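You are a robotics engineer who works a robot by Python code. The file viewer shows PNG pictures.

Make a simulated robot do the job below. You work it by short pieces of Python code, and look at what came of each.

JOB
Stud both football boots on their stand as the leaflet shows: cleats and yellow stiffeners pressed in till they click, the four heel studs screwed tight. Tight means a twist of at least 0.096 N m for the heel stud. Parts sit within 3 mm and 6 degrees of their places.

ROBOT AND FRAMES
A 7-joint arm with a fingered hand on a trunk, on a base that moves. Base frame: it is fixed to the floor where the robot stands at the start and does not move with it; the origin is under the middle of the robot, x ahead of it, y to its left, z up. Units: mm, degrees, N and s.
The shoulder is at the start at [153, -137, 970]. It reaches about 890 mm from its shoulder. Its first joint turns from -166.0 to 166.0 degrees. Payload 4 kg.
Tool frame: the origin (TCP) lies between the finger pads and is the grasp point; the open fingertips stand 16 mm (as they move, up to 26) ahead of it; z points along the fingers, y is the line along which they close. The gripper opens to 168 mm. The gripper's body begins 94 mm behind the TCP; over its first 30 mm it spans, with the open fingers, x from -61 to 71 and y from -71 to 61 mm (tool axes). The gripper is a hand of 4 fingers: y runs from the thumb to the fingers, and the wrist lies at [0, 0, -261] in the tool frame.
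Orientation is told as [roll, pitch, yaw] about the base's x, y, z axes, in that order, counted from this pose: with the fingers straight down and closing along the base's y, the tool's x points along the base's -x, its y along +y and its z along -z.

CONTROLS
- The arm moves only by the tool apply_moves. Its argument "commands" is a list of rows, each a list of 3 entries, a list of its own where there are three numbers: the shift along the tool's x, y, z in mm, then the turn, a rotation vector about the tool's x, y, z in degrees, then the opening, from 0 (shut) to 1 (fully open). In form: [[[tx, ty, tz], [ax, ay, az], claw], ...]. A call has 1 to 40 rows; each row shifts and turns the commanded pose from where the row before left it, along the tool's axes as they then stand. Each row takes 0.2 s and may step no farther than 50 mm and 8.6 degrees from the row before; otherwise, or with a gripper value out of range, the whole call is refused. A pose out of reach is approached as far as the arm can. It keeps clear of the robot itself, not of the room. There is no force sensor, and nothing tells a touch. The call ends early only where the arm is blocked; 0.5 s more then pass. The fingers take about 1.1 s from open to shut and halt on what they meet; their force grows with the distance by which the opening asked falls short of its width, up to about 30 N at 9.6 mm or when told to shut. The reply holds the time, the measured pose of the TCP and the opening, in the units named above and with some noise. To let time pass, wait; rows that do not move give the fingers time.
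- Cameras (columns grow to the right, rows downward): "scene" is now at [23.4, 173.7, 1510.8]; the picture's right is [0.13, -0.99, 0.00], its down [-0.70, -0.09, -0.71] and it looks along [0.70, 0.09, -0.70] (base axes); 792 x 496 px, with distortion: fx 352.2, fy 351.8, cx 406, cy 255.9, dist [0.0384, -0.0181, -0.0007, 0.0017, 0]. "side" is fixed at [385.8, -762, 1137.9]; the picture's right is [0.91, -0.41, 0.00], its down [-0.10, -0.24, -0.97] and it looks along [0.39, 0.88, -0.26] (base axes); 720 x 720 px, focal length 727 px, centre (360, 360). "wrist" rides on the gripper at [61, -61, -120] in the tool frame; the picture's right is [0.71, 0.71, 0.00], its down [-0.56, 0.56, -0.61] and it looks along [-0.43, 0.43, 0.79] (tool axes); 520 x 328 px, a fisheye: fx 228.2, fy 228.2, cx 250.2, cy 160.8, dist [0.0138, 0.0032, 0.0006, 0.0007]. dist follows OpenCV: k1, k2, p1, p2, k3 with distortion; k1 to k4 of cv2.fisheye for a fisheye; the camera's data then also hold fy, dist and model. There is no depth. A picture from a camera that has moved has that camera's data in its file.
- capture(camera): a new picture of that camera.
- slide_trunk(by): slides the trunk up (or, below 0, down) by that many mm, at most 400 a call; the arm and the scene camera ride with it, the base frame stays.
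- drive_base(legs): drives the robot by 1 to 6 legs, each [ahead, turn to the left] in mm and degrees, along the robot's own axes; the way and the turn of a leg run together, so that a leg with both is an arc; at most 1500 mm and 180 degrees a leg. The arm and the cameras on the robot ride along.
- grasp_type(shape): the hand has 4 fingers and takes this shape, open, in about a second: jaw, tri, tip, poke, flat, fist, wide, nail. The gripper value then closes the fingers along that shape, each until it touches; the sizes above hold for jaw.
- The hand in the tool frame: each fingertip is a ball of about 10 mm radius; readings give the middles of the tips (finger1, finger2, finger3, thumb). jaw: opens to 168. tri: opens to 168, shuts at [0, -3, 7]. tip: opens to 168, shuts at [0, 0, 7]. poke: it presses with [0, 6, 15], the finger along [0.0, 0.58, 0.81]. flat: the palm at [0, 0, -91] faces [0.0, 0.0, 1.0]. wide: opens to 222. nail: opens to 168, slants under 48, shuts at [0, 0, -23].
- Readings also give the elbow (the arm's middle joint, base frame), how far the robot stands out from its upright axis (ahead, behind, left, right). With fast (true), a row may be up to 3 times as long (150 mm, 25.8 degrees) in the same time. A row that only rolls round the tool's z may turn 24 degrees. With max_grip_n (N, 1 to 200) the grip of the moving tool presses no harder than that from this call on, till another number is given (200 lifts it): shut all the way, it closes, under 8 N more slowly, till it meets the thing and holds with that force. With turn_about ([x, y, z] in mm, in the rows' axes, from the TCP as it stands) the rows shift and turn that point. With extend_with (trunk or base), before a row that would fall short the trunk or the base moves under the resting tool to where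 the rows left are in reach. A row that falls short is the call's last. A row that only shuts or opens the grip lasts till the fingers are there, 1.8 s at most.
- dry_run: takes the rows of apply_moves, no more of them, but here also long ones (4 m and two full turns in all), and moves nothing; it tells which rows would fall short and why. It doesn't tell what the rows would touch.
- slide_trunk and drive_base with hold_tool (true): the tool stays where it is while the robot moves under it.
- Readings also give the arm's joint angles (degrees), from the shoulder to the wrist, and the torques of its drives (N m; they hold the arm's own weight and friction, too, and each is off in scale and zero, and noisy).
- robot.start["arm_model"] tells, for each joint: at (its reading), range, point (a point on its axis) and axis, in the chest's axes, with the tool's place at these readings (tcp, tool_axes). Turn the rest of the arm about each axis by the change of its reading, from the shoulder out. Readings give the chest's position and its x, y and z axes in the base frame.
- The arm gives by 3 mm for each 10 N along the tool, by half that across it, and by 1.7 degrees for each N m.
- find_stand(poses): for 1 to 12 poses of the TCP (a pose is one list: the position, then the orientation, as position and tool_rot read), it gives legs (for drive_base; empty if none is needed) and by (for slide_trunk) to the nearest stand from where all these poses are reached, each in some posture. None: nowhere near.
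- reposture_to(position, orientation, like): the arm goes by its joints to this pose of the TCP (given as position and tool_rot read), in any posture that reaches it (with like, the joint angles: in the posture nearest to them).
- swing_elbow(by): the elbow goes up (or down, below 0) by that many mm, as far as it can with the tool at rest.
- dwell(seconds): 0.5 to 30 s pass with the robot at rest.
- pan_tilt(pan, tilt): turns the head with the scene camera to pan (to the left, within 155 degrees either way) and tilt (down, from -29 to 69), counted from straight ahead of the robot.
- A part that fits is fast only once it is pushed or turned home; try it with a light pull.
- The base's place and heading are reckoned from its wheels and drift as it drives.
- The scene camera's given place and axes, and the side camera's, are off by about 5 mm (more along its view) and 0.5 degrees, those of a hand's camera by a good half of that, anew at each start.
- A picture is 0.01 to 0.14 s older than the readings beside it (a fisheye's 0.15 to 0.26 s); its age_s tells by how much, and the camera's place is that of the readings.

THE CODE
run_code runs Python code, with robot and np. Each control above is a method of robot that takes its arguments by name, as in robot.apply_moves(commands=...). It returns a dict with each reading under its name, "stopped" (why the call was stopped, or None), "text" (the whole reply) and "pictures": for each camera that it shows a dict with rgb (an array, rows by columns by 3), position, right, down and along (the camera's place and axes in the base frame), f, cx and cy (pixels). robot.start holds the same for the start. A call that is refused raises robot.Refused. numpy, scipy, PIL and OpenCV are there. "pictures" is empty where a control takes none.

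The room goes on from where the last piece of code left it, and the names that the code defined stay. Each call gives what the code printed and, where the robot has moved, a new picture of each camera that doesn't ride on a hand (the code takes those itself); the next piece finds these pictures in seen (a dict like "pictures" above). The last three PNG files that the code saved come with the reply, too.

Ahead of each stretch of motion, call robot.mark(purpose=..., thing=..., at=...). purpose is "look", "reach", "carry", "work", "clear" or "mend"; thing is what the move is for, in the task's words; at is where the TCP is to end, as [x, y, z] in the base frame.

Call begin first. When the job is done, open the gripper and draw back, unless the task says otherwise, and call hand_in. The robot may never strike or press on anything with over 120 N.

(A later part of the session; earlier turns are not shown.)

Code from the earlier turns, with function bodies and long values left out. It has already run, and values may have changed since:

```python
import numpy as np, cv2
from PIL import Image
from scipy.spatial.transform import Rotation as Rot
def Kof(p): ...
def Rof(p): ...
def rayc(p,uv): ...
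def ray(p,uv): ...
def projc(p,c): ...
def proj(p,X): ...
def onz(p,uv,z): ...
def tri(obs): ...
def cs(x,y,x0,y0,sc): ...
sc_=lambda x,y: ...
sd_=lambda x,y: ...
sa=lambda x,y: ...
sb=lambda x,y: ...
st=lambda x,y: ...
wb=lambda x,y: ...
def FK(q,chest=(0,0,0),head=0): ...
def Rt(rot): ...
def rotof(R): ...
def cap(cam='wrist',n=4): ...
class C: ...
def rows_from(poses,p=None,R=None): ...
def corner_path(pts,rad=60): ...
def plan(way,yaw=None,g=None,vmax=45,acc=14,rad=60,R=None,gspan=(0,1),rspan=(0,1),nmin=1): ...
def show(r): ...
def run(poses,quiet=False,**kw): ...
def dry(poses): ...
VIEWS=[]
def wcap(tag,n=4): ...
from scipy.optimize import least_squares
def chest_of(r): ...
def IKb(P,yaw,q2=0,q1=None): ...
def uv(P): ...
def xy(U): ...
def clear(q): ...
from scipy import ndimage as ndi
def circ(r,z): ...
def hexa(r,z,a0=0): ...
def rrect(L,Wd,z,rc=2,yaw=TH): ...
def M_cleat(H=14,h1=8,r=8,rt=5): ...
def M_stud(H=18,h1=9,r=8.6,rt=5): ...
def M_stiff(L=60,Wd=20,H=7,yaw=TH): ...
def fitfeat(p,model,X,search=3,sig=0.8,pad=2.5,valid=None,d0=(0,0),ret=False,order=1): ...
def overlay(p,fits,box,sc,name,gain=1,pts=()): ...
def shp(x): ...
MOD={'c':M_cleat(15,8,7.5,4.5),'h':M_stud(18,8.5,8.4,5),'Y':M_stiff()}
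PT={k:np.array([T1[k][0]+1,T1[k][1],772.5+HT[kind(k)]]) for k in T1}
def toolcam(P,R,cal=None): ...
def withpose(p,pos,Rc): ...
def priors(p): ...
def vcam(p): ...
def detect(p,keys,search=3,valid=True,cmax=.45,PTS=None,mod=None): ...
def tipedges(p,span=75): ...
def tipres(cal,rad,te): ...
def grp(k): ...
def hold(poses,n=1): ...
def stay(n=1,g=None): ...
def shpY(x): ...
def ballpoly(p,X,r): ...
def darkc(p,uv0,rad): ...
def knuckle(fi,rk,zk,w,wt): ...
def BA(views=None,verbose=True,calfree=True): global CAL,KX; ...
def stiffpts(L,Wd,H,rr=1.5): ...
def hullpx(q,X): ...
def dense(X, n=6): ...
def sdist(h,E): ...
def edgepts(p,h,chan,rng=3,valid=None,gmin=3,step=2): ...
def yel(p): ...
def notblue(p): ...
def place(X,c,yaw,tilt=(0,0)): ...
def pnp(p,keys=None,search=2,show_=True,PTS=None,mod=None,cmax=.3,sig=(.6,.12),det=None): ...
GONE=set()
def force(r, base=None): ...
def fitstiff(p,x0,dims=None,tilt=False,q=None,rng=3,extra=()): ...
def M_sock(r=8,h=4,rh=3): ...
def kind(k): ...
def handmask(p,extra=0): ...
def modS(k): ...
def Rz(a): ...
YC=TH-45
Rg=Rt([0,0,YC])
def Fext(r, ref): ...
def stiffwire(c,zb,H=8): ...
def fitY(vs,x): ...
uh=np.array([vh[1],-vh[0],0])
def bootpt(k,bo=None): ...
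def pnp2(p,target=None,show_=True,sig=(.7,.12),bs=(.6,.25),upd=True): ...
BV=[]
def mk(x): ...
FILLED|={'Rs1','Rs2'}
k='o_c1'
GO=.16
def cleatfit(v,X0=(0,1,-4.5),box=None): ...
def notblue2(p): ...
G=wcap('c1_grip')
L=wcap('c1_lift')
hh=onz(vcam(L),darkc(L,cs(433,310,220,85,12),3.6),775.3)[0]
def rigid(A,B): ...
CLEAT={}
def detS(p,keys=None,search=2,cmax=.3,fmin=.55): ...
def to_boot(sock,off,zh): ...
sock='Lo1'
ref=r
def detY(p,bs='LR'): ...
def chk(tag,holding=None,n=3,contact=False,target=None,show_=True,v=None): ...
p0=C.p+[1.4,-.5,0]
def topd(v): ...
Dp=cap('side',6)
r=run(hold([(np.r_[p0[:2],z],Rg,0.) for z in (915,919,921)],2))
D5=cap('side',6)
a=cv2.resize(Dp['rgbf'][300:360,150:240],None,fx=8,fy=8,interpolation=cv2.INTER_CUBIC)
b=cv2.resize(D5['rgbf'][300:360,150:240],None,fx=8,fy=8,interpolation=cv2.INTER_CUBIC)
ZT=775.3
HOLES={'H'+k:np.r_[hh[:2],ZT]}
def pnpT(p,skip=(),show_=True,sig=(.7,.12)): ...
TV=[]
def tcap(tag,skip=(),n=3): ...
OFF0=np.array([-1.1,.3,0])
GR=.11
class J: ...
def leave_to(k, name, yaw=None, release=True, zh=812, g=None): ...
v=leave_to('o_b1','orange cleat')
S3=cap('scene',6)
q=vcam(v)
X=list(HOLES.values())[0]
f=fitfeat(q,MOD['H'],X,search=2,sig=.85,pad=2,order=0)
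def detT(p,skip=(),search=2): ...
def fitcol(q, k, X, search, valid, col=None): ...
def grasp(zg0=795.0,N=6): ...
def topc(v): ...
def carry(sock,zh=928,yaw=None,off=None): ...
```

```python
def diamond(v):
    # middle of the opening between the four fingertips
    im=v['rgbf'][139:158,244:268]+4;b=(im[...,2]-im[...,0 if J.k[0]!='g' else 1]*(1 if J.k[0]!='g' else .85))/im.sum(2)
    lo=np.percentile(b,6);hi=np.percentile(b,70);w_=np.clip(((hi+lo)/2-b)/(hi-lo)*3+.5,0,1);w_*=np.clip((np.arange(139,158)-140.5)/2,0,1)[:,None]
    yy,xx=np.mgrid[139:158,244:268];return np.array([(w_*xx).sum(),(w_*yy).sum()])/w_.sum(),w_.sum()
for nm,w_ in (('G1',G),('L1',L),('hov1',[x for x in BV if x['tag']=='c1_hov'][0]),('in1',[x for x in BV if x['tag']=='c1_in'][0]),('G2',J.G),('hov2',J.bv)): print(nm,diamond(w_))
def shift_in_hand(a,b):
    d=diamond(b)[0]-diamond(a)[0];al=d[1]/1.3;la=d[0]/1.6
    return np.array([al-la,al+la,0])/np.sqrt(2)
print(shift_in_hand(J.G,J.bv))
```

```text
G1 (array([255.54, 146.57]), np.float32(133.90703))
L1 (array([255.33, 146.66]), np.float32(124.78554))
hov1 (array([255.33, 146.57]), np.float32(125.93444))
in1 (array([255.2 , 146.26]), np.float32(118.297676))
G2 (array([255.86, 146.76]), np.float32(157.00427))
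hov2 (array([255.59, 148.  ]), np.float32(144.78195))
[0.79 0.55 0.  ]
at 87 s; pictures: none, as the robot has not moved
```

```python
def insert(press=8.5,H=15):
    v=J.bv;off=J.off+shift_in_hand(J.G,v);need=v['rel'][:2]-(Rz(J.yawb)@off)[:2];J.offb=off
    assert np.linalg.norm(need)<4,need
    J.p0=p0=C.p+np.r_[need,0];R=C.R.copy();dz=v['est'][0][2]-C.p[2];J.seat=897.1+H-J.inh[2];J.zs=zs=J.seat-dz*.7;z0=C.p[2]
    robot.mark(purpose='carry',thing=J.name,at=[float(p0[0]),float(p0[1]),float(zs)])
    r=run(hold([(np.r_[p0[:2],z],R,0.) for z in (z0-1,z0-3,zs+4.5,zs+2.2)],1),quiet=True);F=Fext(r,J.ref)
    print('need',need,'pin in: F',F,'meas-cmd',np.array(r['position'])-C.p,'(hover',np.array(J.ref['position'])[2]-z0,')')
    if F[2]>5: return False
    robot.mark(purpose='work',thing=J.name,at=[float(p0[0]),float(p0[1]),float(zs)])
    r=run(hold([(np.r_[p0[:2],z],R,0.) for z in (zs-1,zs-4.5,zs-press)],2),quiet=True);F=Fext(r,J.ref)
    v=chk('press',None,3,True,target=[J.sock],show_=False);J.pv=v
    print('press: F',F,'est z %.2f seat %.2f'%(v['est'][0][2],J.seat),'socket in hand',Rz(-J.yawb)@v['rel'],'assumed',off,'n',len(v['obs']))
    return abs(v['est'][0][2]-J.seat+.7)<1.6 and F[2]>10
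def pull(up=2.6):
    p0=J.p0;R=C.R.copy();zs=J.zs
    robot.mark(purpose='work',thing=J.name+' (light pull)',at=[float(p0[0]),float(p0[1]),float(zs+up)])
    r=run(hold([(np.r_[p0[:2],z],R,0.) for z in (zs-3,zs+1,zs+up)],2),quiet=True);F=Fext(r,J.ref)
    v=chk('pull',None,3,True,target=[J.sock],show_=False);J.uv=v;D=cap('side',4)
    same=[j for j in v['obs'] if j in J.pv['obs']]
    print('pull: F',F,'est z %.2f'%v['est'][0][2],'image shift press->pull',{j:(v['obs'][j]['uv']-J.pv['obs'][j]['uv']).round(1).tolist() for j in same})
    a=cv2.resize(D['rgbf'][300:370,100:240],None,fx=5,fy=5,interpolation=cv2.INTER_CUBIC);b=cv2.resize(J.Dh['rgbf'][300:370,100:240],None,fx=5,fy=5,interpolation=cv2.INTER_CUBIC)
    Image.fromarray(np.clip(np.hstack([a*2,128+(a-b)*4]),0,255).astype(np.uint8)).save('c.png')
    FILLED.add(J.sock);CLEAT[J.sock]=15.0
ok=insert();print(ok)
if ok: pull()
```

```text
need [-1.64  1.37] pin in: F [-0.49 -0.51  1.5 ] meas-cmd [0.36 0.15 0.01] (hover -0.20000000000004547 )
press: F [-0.21  0.6  14.03] est z 915.74 seat 918.07 socket in hand [ -0.56   0.97 -18.64] assumed [-0.45  0.88  0.  ] n 9
False
at 89 s; pictures: scene, side
```

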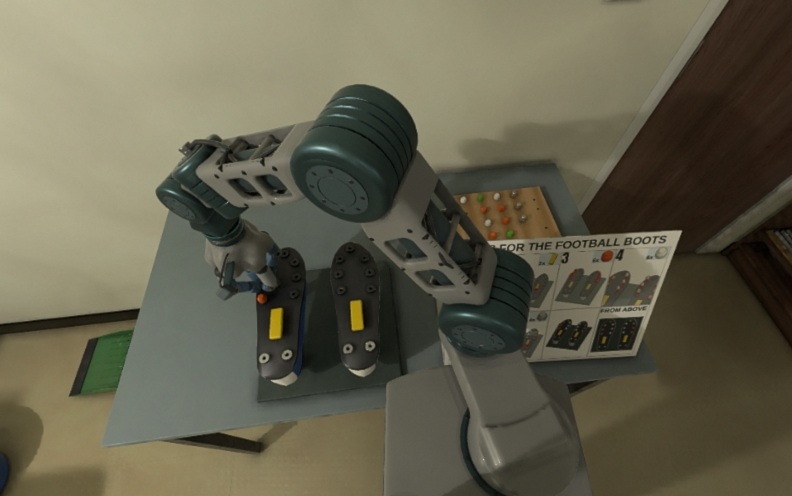

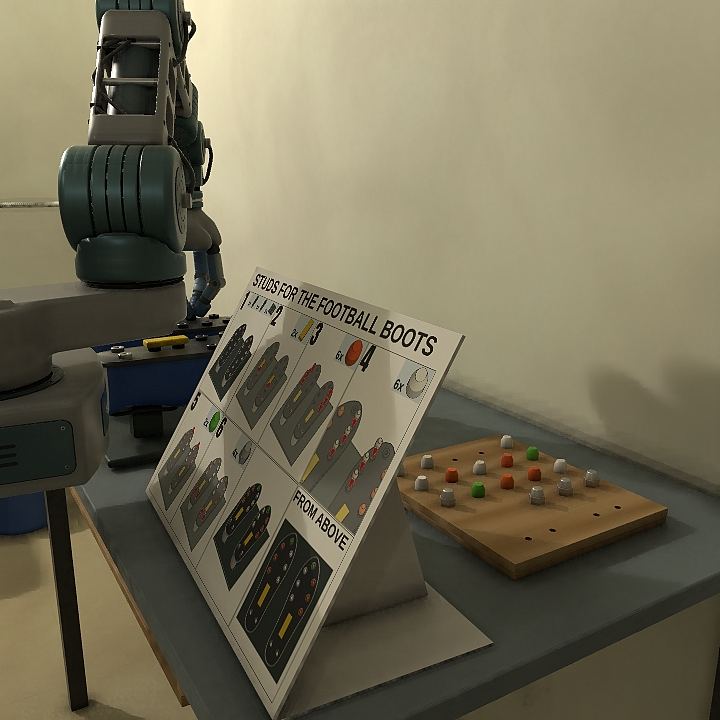

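```python
print(diamond(J.pv),C.last['fingertips'],C.last['finger_gap'])
pull()
```

```text
(array([255.85, 148.35]), np.float32(155.42693)) [[14.4, 0.0, 6.8], [0.5, 13.9, 5.9], [-14.9, 0.4, 6.2], [-1.0, -13.8, 6.2]] 10.8
pull: F [-1.01 -0.81 -2.3 ] est z 919.28 image shift press->pull {'Lo1': [-0.8, -1.9], 'Li1': [1.3, -2.1], 'Ri1': [3.4, -1.8], 'Ri2': [2.8, -2.2], 'Ri3': [2.1, -2.5], 'Ro1': [3.6, -2.0], 'Ro2': [3.0, -2.4], 'Ro3': [2.4, -2.6], 'Rt': [1.9, -2.4]}
at 90 s; pictures: scene, side, c.png
```

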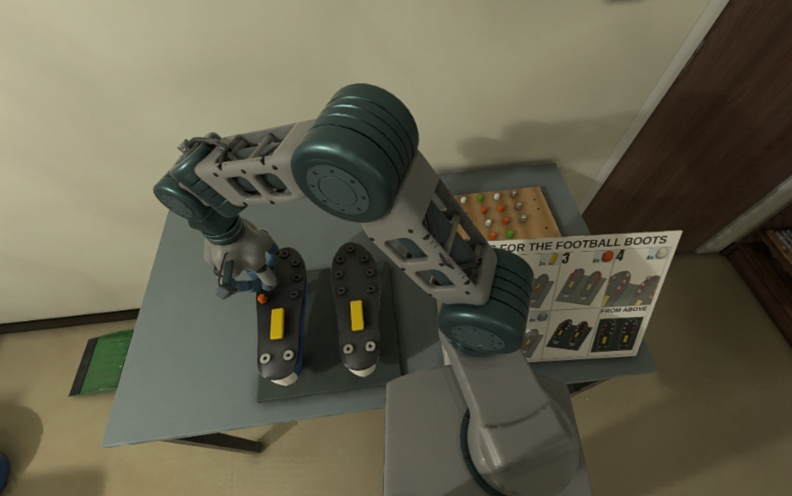

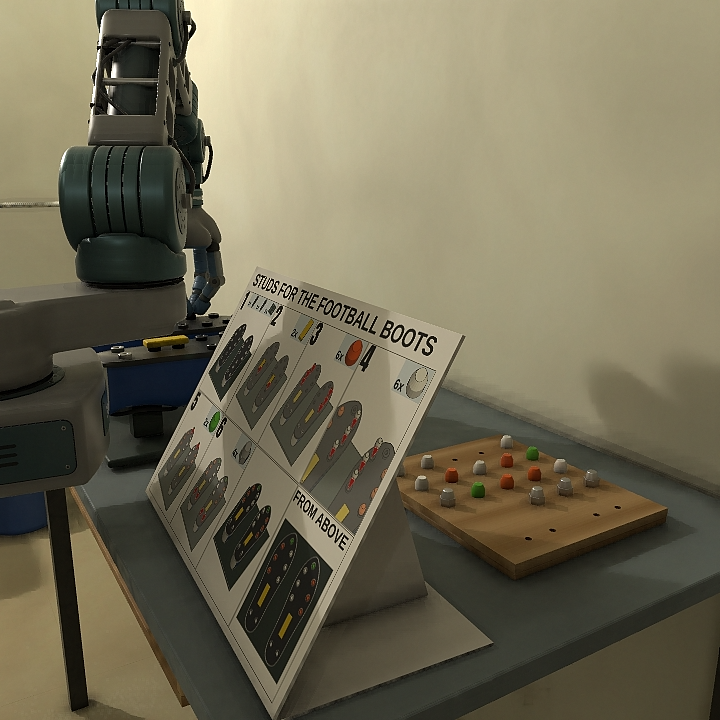

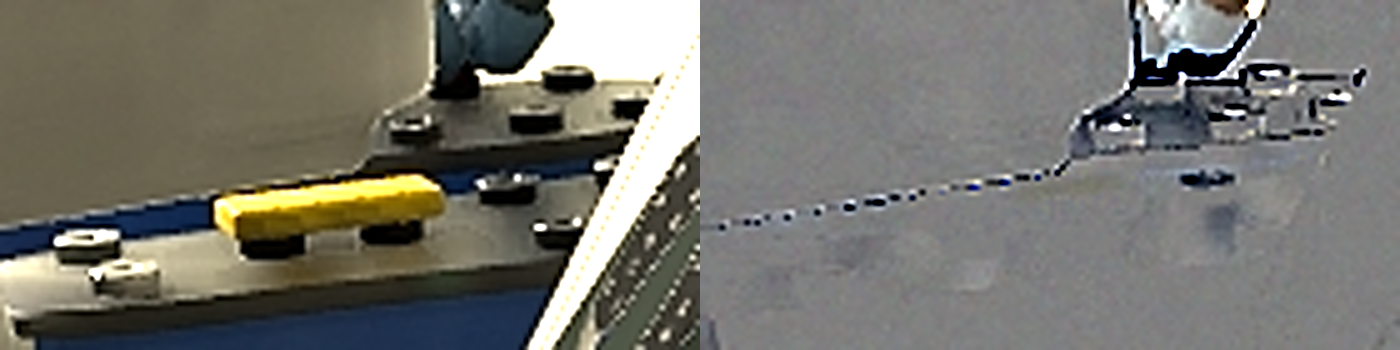

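```python
print(diamond(J.bv),diamond(J.pv),diamond(J.uv),C.last['fingertips'],C.last['finger_gap'],C.p,C.last['position'])
ims=[cv2.resize(w_['rgbf'][112:172,230:282],None,fx=9,fy=9,interpolation=cv2.INTER_CUBIC) for w_ in (J.bv,J.pv,J.uv)]
Image.fromarray(np.clip(np.hstack(ims)*2,0,255).astype(np.uint8)).save('b.png')
D=cap('side',10)
a=cv2.resize(D['rgbf'][298:335,175:230],None,fx=13,fy=13,interpolation=cv2.INTER_CUBIC);b=cv2.resize(J.Dh['rgbf'][298:335,175:230],None,fx=13,fy=13,interpolation=cv2.INTER_CUBIC)
Image.fromarray(np.clip(np.hstack([b,a])*2.2,0,255).astype(np.uint8)).save('c.png')
```

```text
(array([255.59, 148.  ]), np.float32(144.78195)) (array([255.85, 148.35]), np.float32(155.42693)) (array([255.28, 147.05]), np.float32(118.68454)) [[14.2, 0.7, 5.1], [0.5, 13.9, 5.9], [-14.9, 0.4, 6.2], [0.0, -14.4, 8.0]] 10.4 [623.74 446.75 921.19] [624.5, 446.1, 919.2]
at 90 s; pictures: b.png, c.png
```

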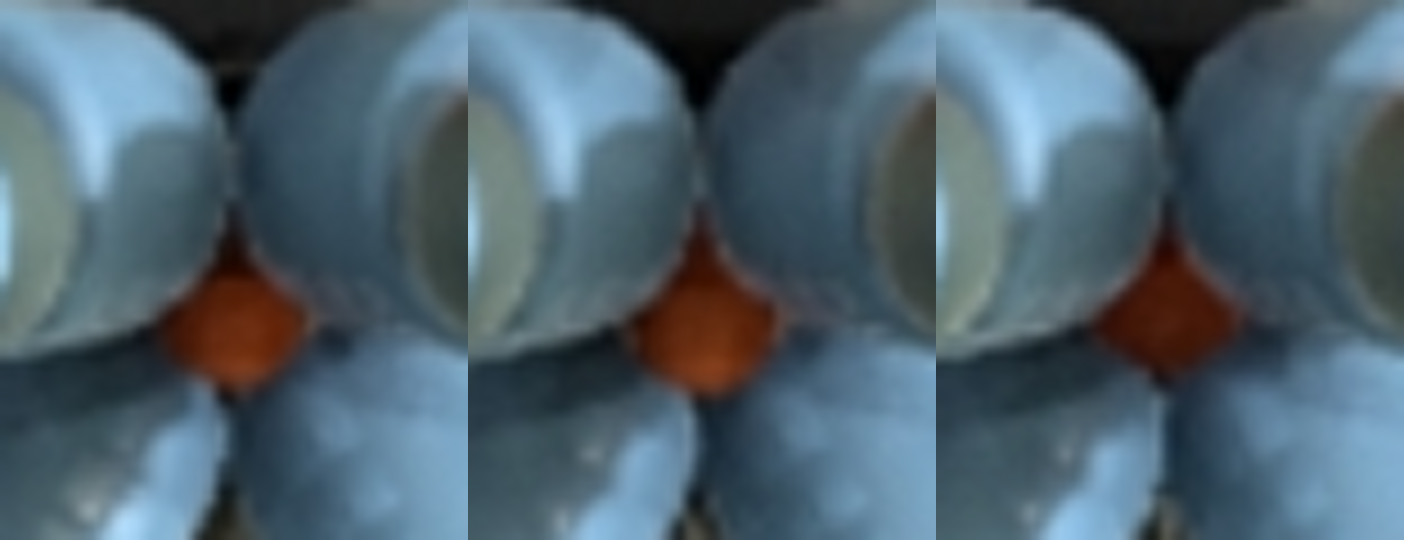

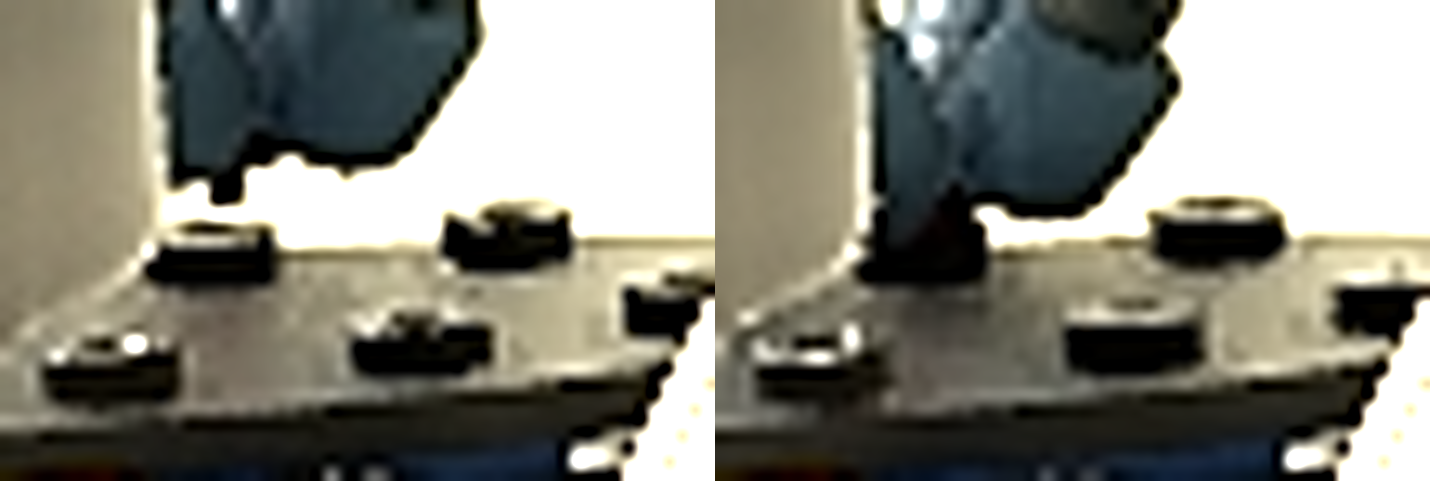

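```python
def insert(press=9,H=15):
    v=J.bv;off=J.off+shift_in_hand(J.G,v);need=v['rel'][:2]-(Rz(J.yawb)@off)[:2];J.offb=off
    assert np.linalg.norm(need)<4,need
    J.p0=p0=C.p+np.r_[need,0];R=C.R.copy();dz=v['est'][0][2]-C.p[2];J.seat=897.1+H-J.inh[2];J.zs=zs=J.seat-dz*.7-.5;z0=C.p[2]
    robot.mark(purpose='carry',thing=J.name,at=[float(p0[0]),float(p0[1]),float(zs)])
    r=run(hold([(np.r_[p0[:2],z],R,0.) for z in (z0-1,z0-3,zs+4.5,zs+2.2)],1),quiet=True);F=Fext(r,J.ref)
    print('need',need,'pin in: F',F,'meas-cmd',np.array(r['position'])-C.p,'(hover %.1f)'%(J.ref['position'][2]-z0))
    if F[2]>4.5: return False
    return presshome(press)
def presshome(press=9):
    p0=J.p0;zs=J.zs;R=C.R.copy()
    robot.mark(purpose='work',thing=J.name,at=[float(p0[0]),float(p0[1]),float(zs)])
    r=run(hold([(np.r_[p0[:2],z],R,0.) for z in (zs-1,zs-4.5,zs-press)],2),quiet=True);F=Fext(r,J.ref)
    v=chk('press',None,3,True,target=[J.sock],show_=False);J.pv=v
    print('press: F',F,'est z %.2f seat %.2f'%(v['est'][0][2],J.seat),'socket in hand',Rz(-J.yawb)@v['rel'],'assumed',J.offb,'n',len(v['obs']))
    return -3.4<v['est'][0][2]-J.seat<.3 and F[2]>10
def pull(up=3.2):
    p0=J.p0;R=C.R.copy();zs=J.zs
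    robot.mark(purpose='work',thing=J.name+' (light pull)',at=[float(p0[0]),float(p0[1]),float(zs+up)])
    r=run(hold([(np.r_[p0[:2],z],R,0.) for z in (zs-3,zs+1,zs+up)],2),quiet=True);F=Fext(r,J.ref)
    v=chk('pull',None,3,True,target=[J.sock],show_=False);J.uv=v;D=cap('side',4)
    print('pull: F',F,'est z %.2f'%v['est'][0][2],'meas-cmd z %.1f'%(r['position'][2]-C.p[2]),'diamond hover/press/pull',[(diamond(w_)[0].round(1).tolist(),int(diamond(w_)[1])) for w_ in (J.bv,J.pv,v)])
    print('   shift press->pull',{j:(v['obs'][j]['uv']-J.pv['obs'][j]['uv']).round(1).tolist() for j in v['obs'] if j in J.pv['obs']})
    a=cv2.resize(D['rgbf'][300:370,100:240],None,fx=5,fy=5,interpolation=cv2.INTER_CUBIC);b=cv2.resize(J.Dh['rgbf'][300:370,100:240],None,fx=5,fy=5,interpolation=cv2.INTER_CUBIC)
    top=np.hstack([a*2,128+(a-b)*4]);ims=np.hstack([cv2.resize(w_['rgbf'][122:172,231:281],None,fx=7,fy=7,interpolation=cv2.INTER_CUBIC) for w_ in (J.G,J.bv,J.pv,v)])*1.8
    Image.fromarray(np.clip(np.vstack([top,ims]),0,255).astype(np.uint8)).save('b.png')
    FILLED.add(J.sock);CLEAT[J.sock]=15.0
def cycle(k,name,sock,yaw=None):
    v=leave_to(k,name,yaw);d=J.X-v['est'][0]
    assert len(v['obs'])>=2 and np.linalg.norm(d[:2])<3.5,(d,v['res'])
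    grasp();assert 7<C.last['finger_gap']<15
    carry(sock);v=J.bv
    assert diamond(v)[1]>90 and 7<C.last['finger_gap']<15 and v['relsd'][:2].max()<.45,(diamond(v),v['relsd'])
    ok=insert();print('seated',ok)
    if ok: pull()
cycle('o_b2','orange cleat','Lo3')
```

```text
t 95.9 q [28.7, -31.6, 46.2, 91.4, 0.0, 42.4, -49.5] chest 1104.0 clear 92
o_b2 hover n 9 rms 0.31 est [908.12 -63.56 811.65] est-cmd [-0.54 -1.02 -0.35] sd [0.11 0.12 0.23]
o_b2 grip n 6 rms 0.52 est [908.53 -62.05 796.15] est-cmd [-0.68 -0.54  0.94] sd [0.14 0.16 0.34]
gap 11.3 tips [[16.0, 0.4, 7.5], [0.4, 14.9, 7.8], [-14.3, 0.6, 6.8], [-0.3, -16.5, 6.8]] in hand [-0.7   0.   -5.94] top [255.18 146.97]
t 102.8 q [-16.3, -50.7, 32.6, 88.6, 0.0, 58.8, 14.5] chest 1104.3 clear 65 gap 9.6 [[13.6, -0.4, 7.2], [-0.4, 13.0, 6.5], [-13.9, 0.2, 5.7], [0.1, -12.9, 5.8]]
o_b2 at Lo3 n 10 rms 0.22 est [663.29 442.55 926.99] est-cmd [ 0.37 -0.06 -1.01] [-0.04 -0.03 -0.01] boots [1.24 1.49 0.59] [-1.51 -0.5   0.03] rel [ -1.37   1.61 -29.89] sd [0.2  0.21 0.38]
{'Lo1': [-0.1, 0.4], 'Lo2': [-0.5, -0.3], 'Li1': [0.3, -0.0], 'Li2': [-0.1, -0.1], 'Ri1': [0.1, -0.2], 'Ri2': [0.0, 0.2], 'Ri3': [-0.2, -0.1], 'Ro2': [-0.1, -0.1], 'Ro3': [-0.0, 0.0], 'Rt': [0.3, 0.3]}
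need [-0.76  0.93] top [255.23 147.76]
need [-1.09  0.84] pin in: F [-0.3   0.48  1.22] meas-cmd [-0.14  0.56  0.86] (hover -0.9)
press: F [-1.82  0.25 19.62] est z 916.87 seat 918.04 socket in hand [ -0.32   1.02 -19.77] assumed [-0.7   0.43  0.  ] n 10
seated True
pull: F [-2.22 -0.72 -0.75] est z 919.62 meas-cmd z -1.4 diamond hover/press/pull [([255.2, 147.8], 93), ([255.4, 148.5], 100), ([254.7, 147.4], 80)]
   shift press->pull {'Lo1': [-0.4, -0.9], 'Lo2': [-0.3, -1.6], 'Li1': [2.4, -1.8], 'Li2': [1.7, -2.3], 'Ri1': [4.8, -2.1], 'Ri2': [3.9, -2.5], 'Ri3': [3.7, -2.5], 'Ro2': [4.0, -2.4], 'Ro3': [3.3, -2.5], 'Rt': [3.1, -2.6]}
at 106 s; pictures: scene, side, a.png, b.png
```

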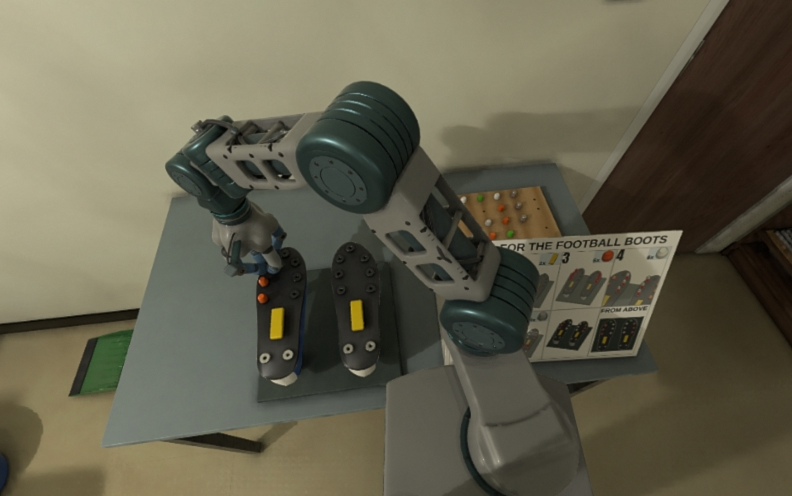

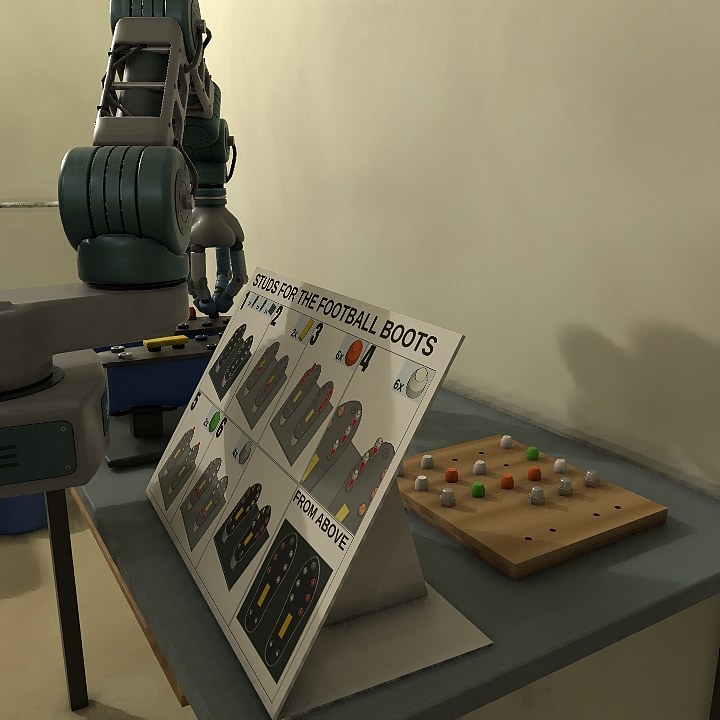

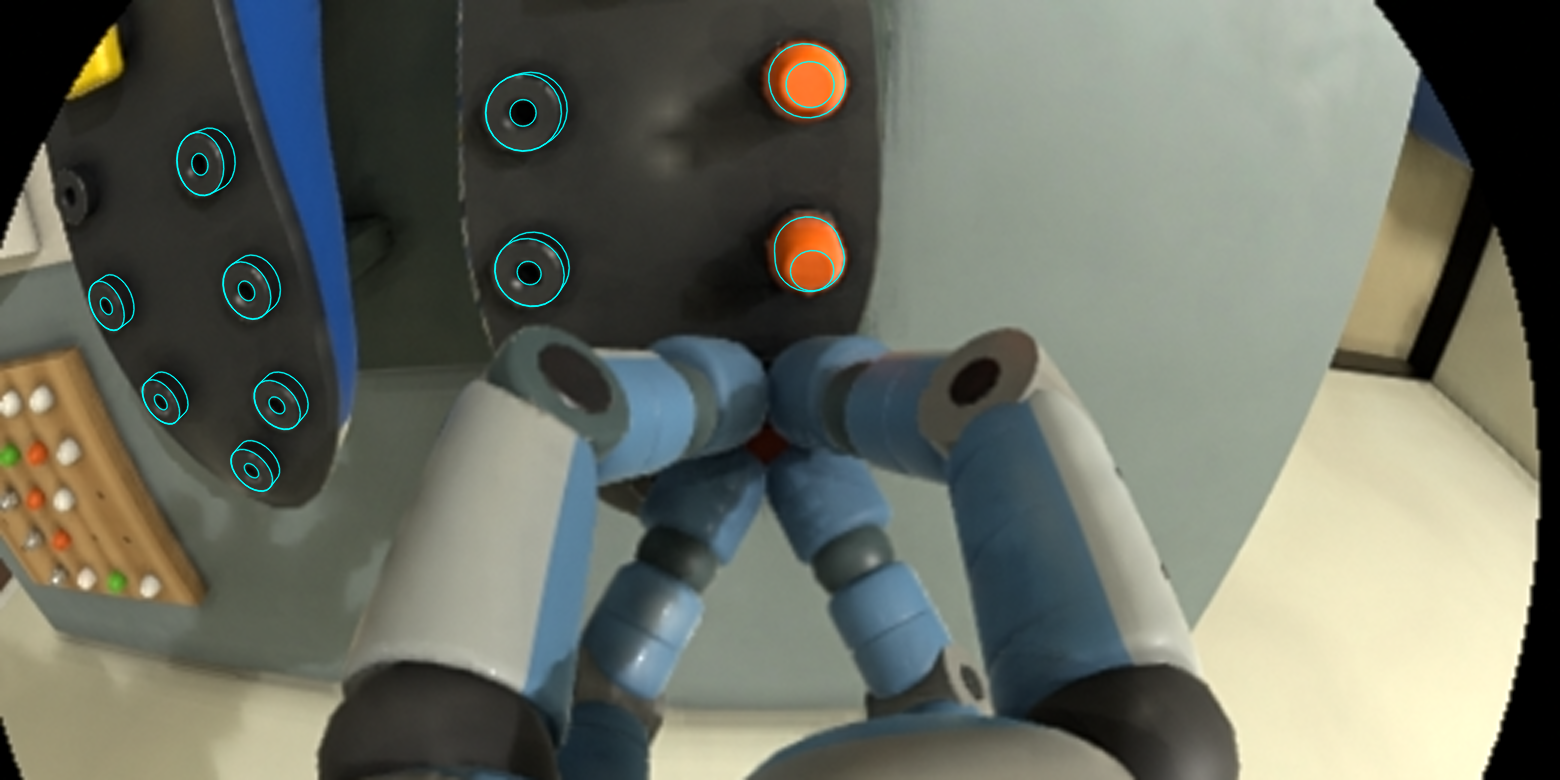

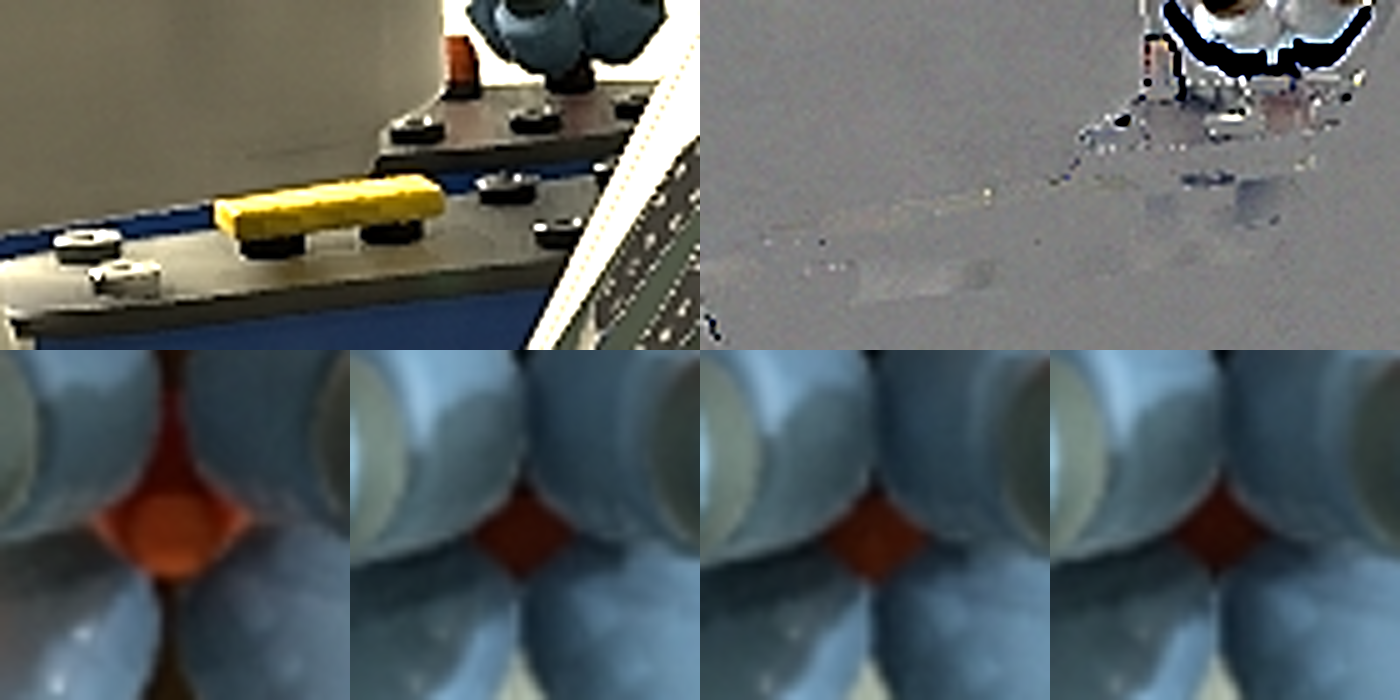

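```python
def pullmore(dz=2):
    robot.mark(purpose='work',thing=J.name+' (light pull)',at=(C.p+[0,0,dz]).tolist())
    r=run(hold([(C.p+[0,0,dz],C.R.copy(),0.)],2),quiet=True);F=Fext(r,J.ref)
    v=chk('pull',None,3,True,target=[J.sock],show_=False);D=cap('side',4)
    print('pull: F',F,'est z %.2f'%v['est'][0][2],'meas-cmd z %.1f'%(r['position'][2]-C.p[2]),diamond(v),r['finger_gap'])
    print('   shift',{j:(v['obs'][j]['uv']-J.uv['obs'][j]['uv']).round(1).tolist() for j in v['obs'] if j in J.uv['obs']})
    a=cv2.resize(D['rgbf'][300:370,100:240],None,fx=5,fy=5,interpolation=cv2.INTER_CUBIC);b=cv2.resize(J.Dh['rgbf'][300:370,100:240],None,fx=5,fy=5,interpolation=cv2.INTER_CUBIC)
    top=np.hstack([a*2,128+(a-b)*4]);ims=np.hstack([cv2.resize(w_['rgbf'][122:172,231:281],None,fx=7,fy=7,interpolation=cv2.INTER_CUBIC) for w_ in (J.bv,J.pv,J.uv,v)])*1.8
    Image.fromarray(np.clip(np.vstack([top,ims]),0,255).astype(np.uint8)).save('b.png');J.uv=v
pullmore(2)
```

```text
pull: F [-1.32 -0.8  -1.69] est z 921.04 meas-cmd z -1.7 (array([254.07, 147.05]), np.float32(53.736404)) 9.5
   shift {'Lo1': [-0.7, -0.4], 'Lo2': [-0.6, -0.8], 'Li1': [0.3, -0.4], 'Li2': [0.1, -0.9], 'Ri1': [1.7, -0.4], 'Ri2': [1.6, -0.7], 'Ri3': [1.2, -0.9], 'Ro2': [1.6, -0.9], 'Ro3': [1.3, -0.8], 'Rt': [1.1, -0.9]}
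at 107 s; pictures: scene, side, b.png
```

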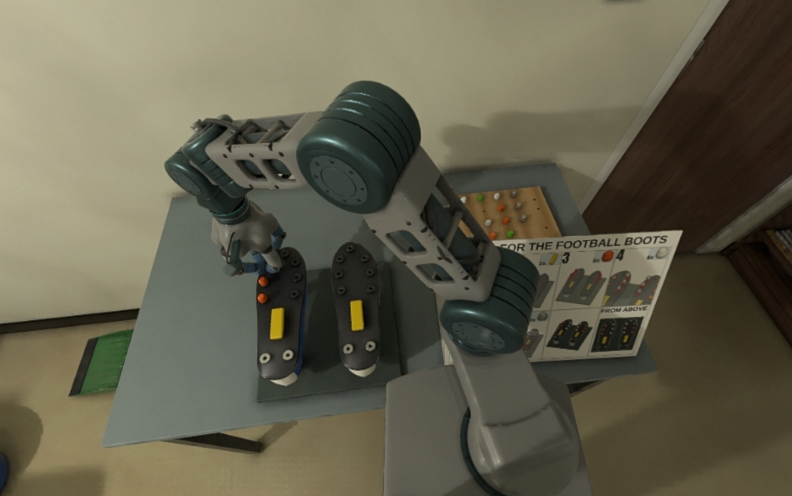

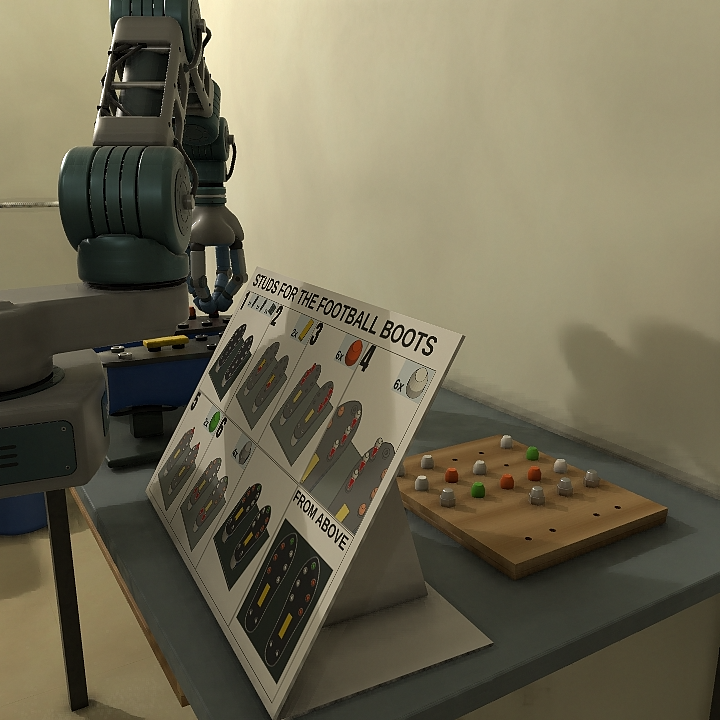

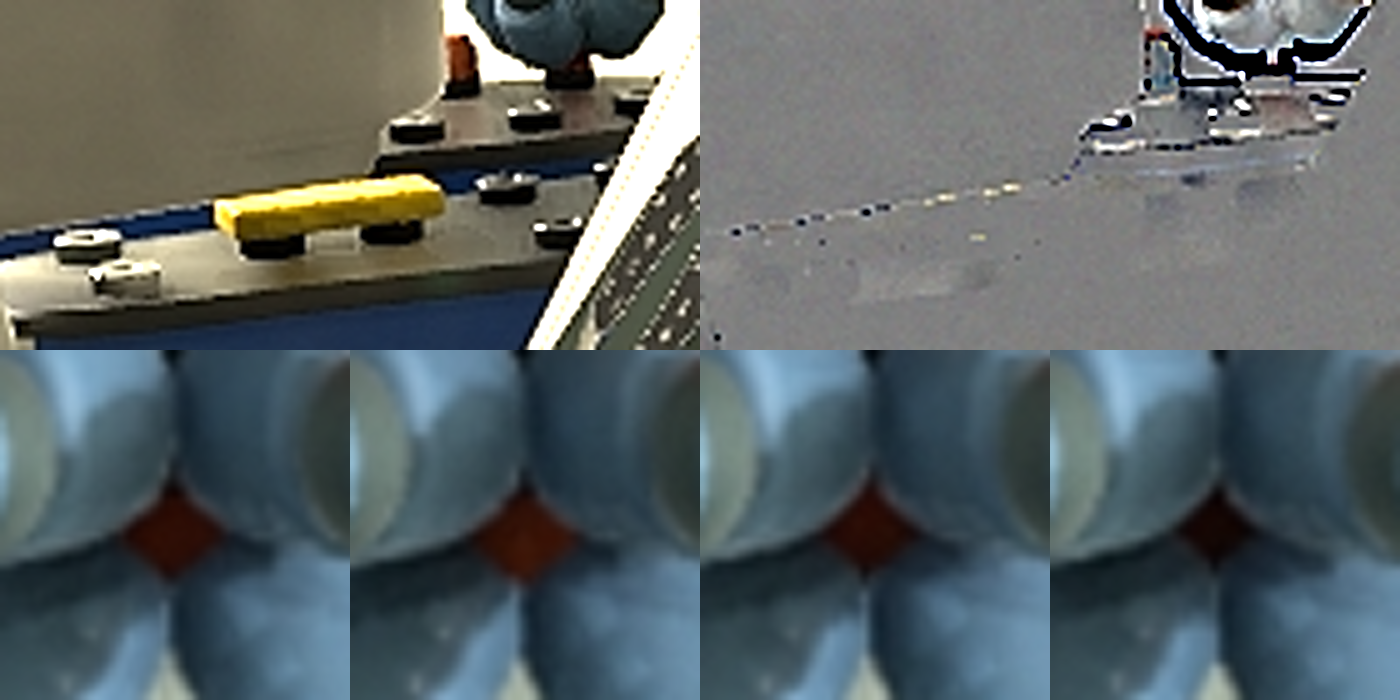

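```python
GO=.13
def grasp(zg0=794.5,N=6,nh=5):
    v=J.hv;d=J.X-v['est'][0];p0=C.p+[d[0],d[1],0];zg=zg0-(v['est'][0][2]-C.p[2])*.6;R=C.R.copy();z0=C.p[2]
    robot.mark(purpose='reach',thing=J.name,at=[float(p0[0]),float(p0[1]),float(zg)])
    r=run([(np.r_[p0[:2],z],R,J.g) for z in (z0-(z0-zg)*.35,z0-(z0-zg)*.8,zg)]+[(np.r_[p0[:2],zg],R,0.)]*nh,quiet=True,max_grip_n=N)
    J.G=G=tcap(J.k+' grip',skip=[J.k]);J.inh=Rz(-J.yaw)@(PT[J.k]-G['est'][0]);J.top=topc(G)
    print('gap',r['finger_gap'],'tips',r['fingertips'],'in hand',J.inh,'diamond',diamond(G))
    GONE.add(J.k);HOLES['H'+J.k]=np.r_[PT[J.k][:2],ZT]
pull.__defaults__=(4.5,)
def cycle(k,name,sock,yaw=None):
    v=leave_to(k,name,yaw);d=J.X-v['est'][0]
    assert len(v['obs'])>=2 and np.linalg.norm(d[:2])<3.5,(d,v['res'])
    grasp();assert 7<C.last['finger_gap']<15
    carry(sock);v=J.bv
    assert diamond(v)[1]>70 and 7<C.last['finger_gap']<15 and v['relsd'][:2].max()<.45,(diamond(v),v['relsd'])
    ok=insert();print('seated',ok)
    if ok: pull()
cycle('o_b3','orange cleat','Ro1')
```

```text
t 112.2 q [32.3, -30.2, 48.6, 87.1, 0.0, 44.3, -54.5] chest 1104.5 clear 97
o_b3 hover n 6 rms 0.35 est [ 915.57 -111.1   810.53] est-cmd [ 0.69 -0.61 -1.47] sd [0.15 0.18 0.27]
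o_b3 grip n 6 rms 0.45 est [ 914.28 -109.93  794.98] est-cmd [ 0.09 -0.06 -0.4 ] sd [0.12 0.15 0.25]
gap 12.2 tips [[14.3, 0.2, 5.9], [0.3, 15.1, 5.9], [-14.2, -0.1, 6.1], [0.1, -13.2, 5.8]] in hand [-0.29  0.23 -4.65] diamond (array([255.84, 148.45]), np.float32(169.31378))
t 118.9 q [3.7, -68.7, 0.8, 134.3, 0.0, 45.0, 12.6] chest 1104.4 clear 46 gap 12.9 [[14.3, 0.2, 5.9], [0.3, 15.1, 5.9], [-13.5, -0.7, 6.6], [0.1, -13.2, 5.8]]
o_b3 at Ro1 n 7 rms 0.22 est [610.13 227.23 928.4 ] est-cmd [-0.11 -1.03  0.4 ] [ 0.02  0.   -0.1 ] boots [1.06 1.94 0.86] [-1.55 -0.56  0.13] rel [ -0.25   1.62 -31.3 ] sd [0.28 0.27 0.44]
{'Lo1': [0.3, 0.1], 'Lo2': [-0.0, 0.4], 'Lo3': [-0.3, 0.4], 'Li1': [-0.1, -0.1], 'Li2': [0.0, -0.2], 'Ro3': [-0.2, 0.1], 'RY': [0.1, -0.0]}
need [0.13 0.98] top [256.03 148.96]
need [-0.14  1.01] pin in: F [ 0.03 -0.83  1.65] meas-cmd [ 0.7   0.23 -0.27] (hover -0.1)
press: F [ 0.07 -2.39 23.11] est z 915.45 seat 916.75 socket in hand [ -0.59   1.15 -18.35] assumed [-0.46  0.41  0.  ] n 6
seated True
pull: F [-0.03  0.41 -1.89] est z 918.93 meas-cmd z -1.6 diamond hover/press/pull [([255.7, 148.8], 161), ([255.2, 149.7], 183), ([255.7, 148.1], 118)]
   shift press->pull {'Lo2': [-1.9, -2.0], 'Lo3': [-2.2, -2.2], 'Li1': [-2.5, -2.2], 'Li2': [-1.8, -2.4], 'Ro3': [-1.2, -2.4], 'RY': [-0.4, -1.4]}
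at 122 s; pictures: scene, side, a.png, b.png
```

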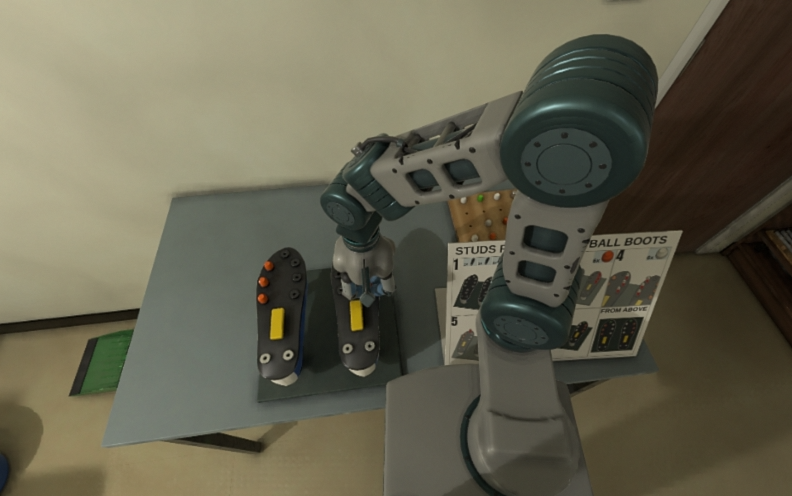

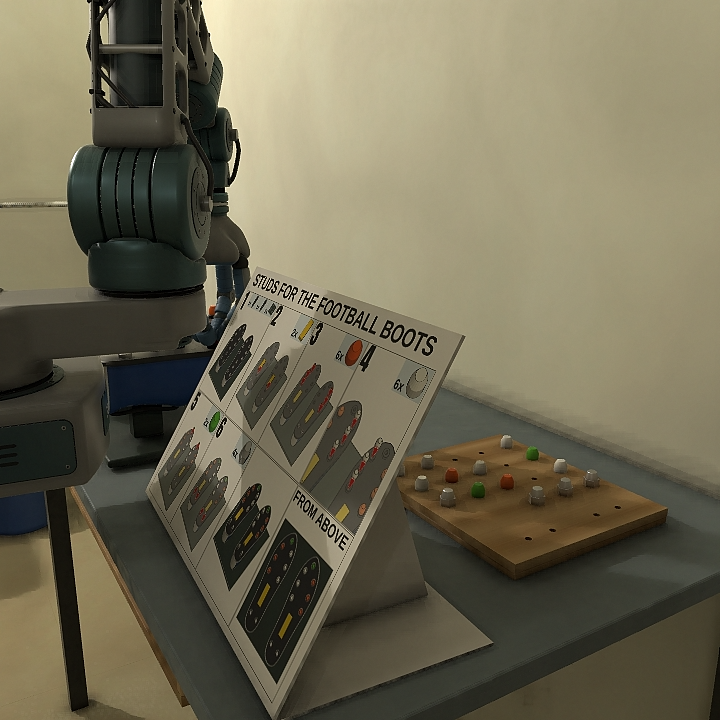

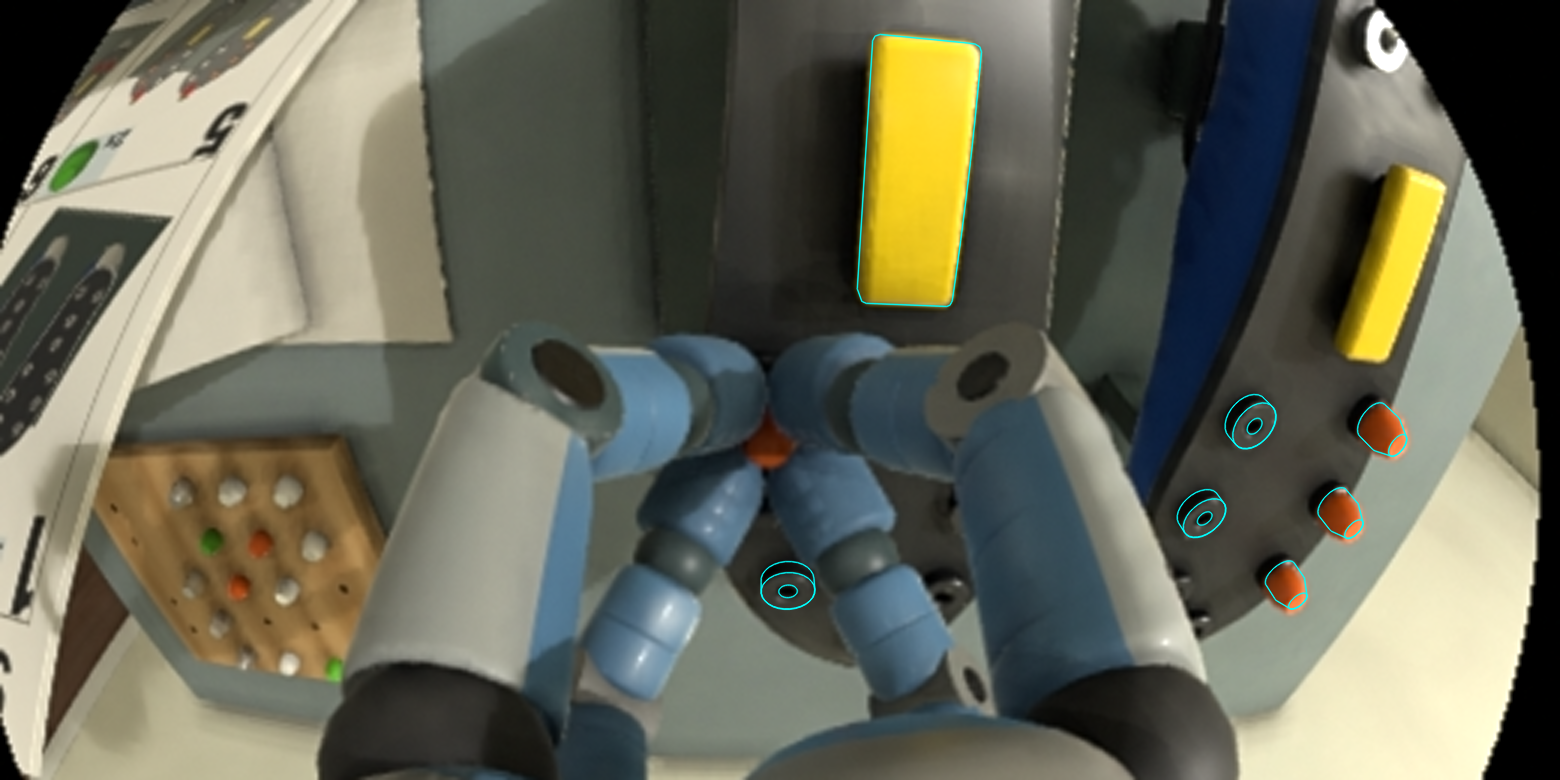

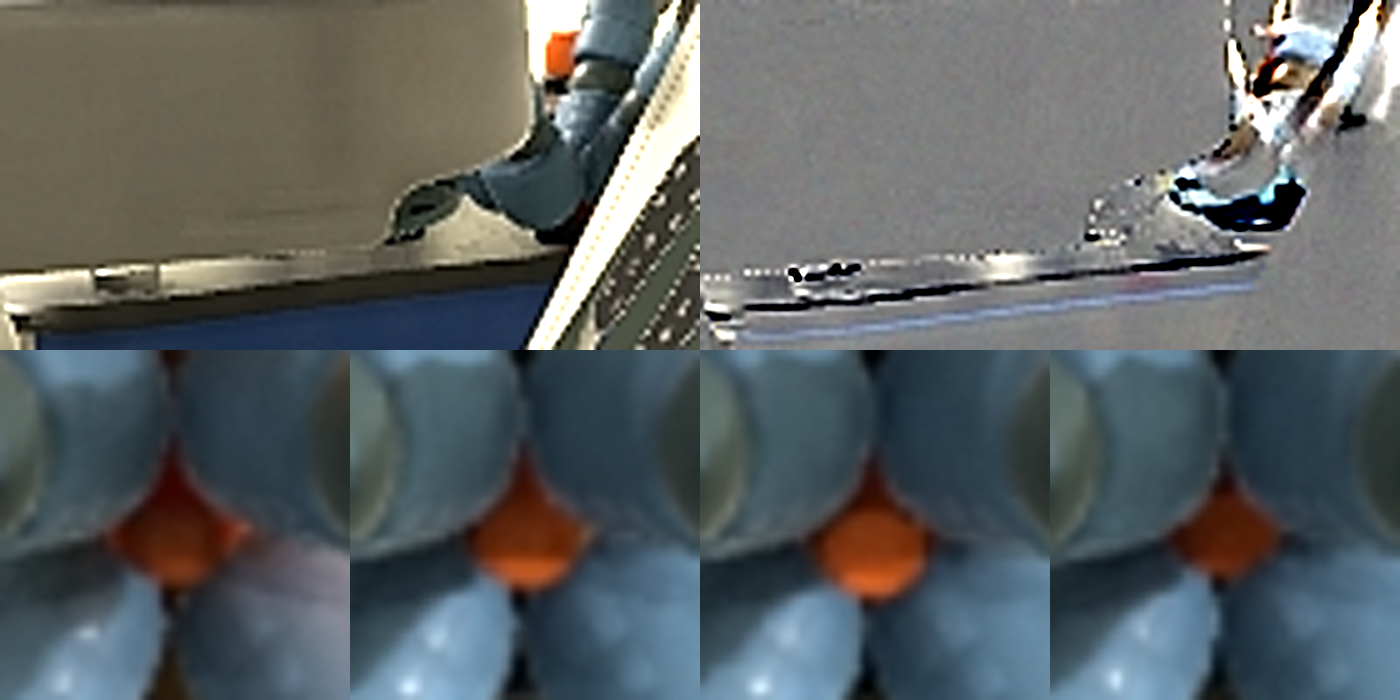

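```python
import inspect
cycle('o_c3','orange cleat','Ro2')
```

```text
t 127.0 q [35.9, -34.2, 42.6, 99.0, 0.0, 38.5, -54.1] chest 1105.3 clear 103
o_c3 hover n 9 rms 0.27 est [ 872.87 -115.77  810.43] est-cmd [ 1.54  0.15 -1.57] sd [0.11 0.14 0.21]
o_c3 grip n 7 rms 0.18 est [ 870.95 -116.89  795.08] est-cmd [ 1.15 -0.82 -0.36] sd [0.11 0.13 0.2 ]
gap 10.7 tips [[15.5, -0.7, 6.2], [0.7, 14.8, 7.0], [-14.7, -0.3, 5.7], [-0.1, -14.9, 5.6]] in hand [-1.39  1.3  -4.8 ] diamond (array([255.65, 148.29]), np.float32(158.06534))
t 133.5 q [5.1, -63.8, 5.3, 128.8, 0.0, 45.9, 6.3] chest 1105.1 clear 48 gap 9.9 [[15.5, -0.7, 6.2], [0.7, 14.8, 7.0], [-14.7, -0.3, 5.7], [0.8, -14.4, 7.6]]
o_c3 at Ro2 n 8 rms 0.24 est [647.97 229.34 927.98] est-cmd [-0.23 -1.77 -0.02] [-0.03  0.05  0.02] boots [0.58 2.2  0.91] [-1.15 -0.44  0.17] rel [  0.15   3.32 -30.88] sd [0.29 0.29 0.46]
{'Lo2': [0.6, 0.3], 'Lo3': [0.1, 0.6], 'Li1': [-0.1, 0.0], 'Li2': [-0.2, 0.1], 'Li3': [-0.0, -0.2], 'Lt': [-0.1, -0.2], 'Ri1': [0.1, 0.0], 'Ro1': [-0.1, -0.1]}
need [0.64 1.92] top [256.24 148.39]
need [0.64 1.75] pin in: F [-0.14 -0.51  3.46] meas-cmd [ 1.55 -0.56 -0.71] (hover 0.1)
press: F [-1.14 -5.11 26.48] est z 914.70 seat 916.90 socket in hand [ -0.56   0.44 -17.6 ] assumed [-1.36  0.94  0.  ] n 7
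seated True
pull: F [-0.18 -0.24  0.4 ] est z 919.81 meas-cmd z -1.2 diamond hover/press/pull [([255.9, 148.3], 155), ([255.3, 149.1], 174), ([255.8, 148.7], 142)]
   shift press->pull {'Lo3': [-2.8, -1.0], 'Li1': [-3.6, -0.4], 'Li2': [-3.0, -1.2], 'Li3': [-2.5, -1.2], 'Lt': [-2.3, -0.9], 'Ri1': [-2.1, -1.2], 'Ro1': [3.4, -0.7]}
at 137 s; pictures: scene, side, a.png, b.png
```

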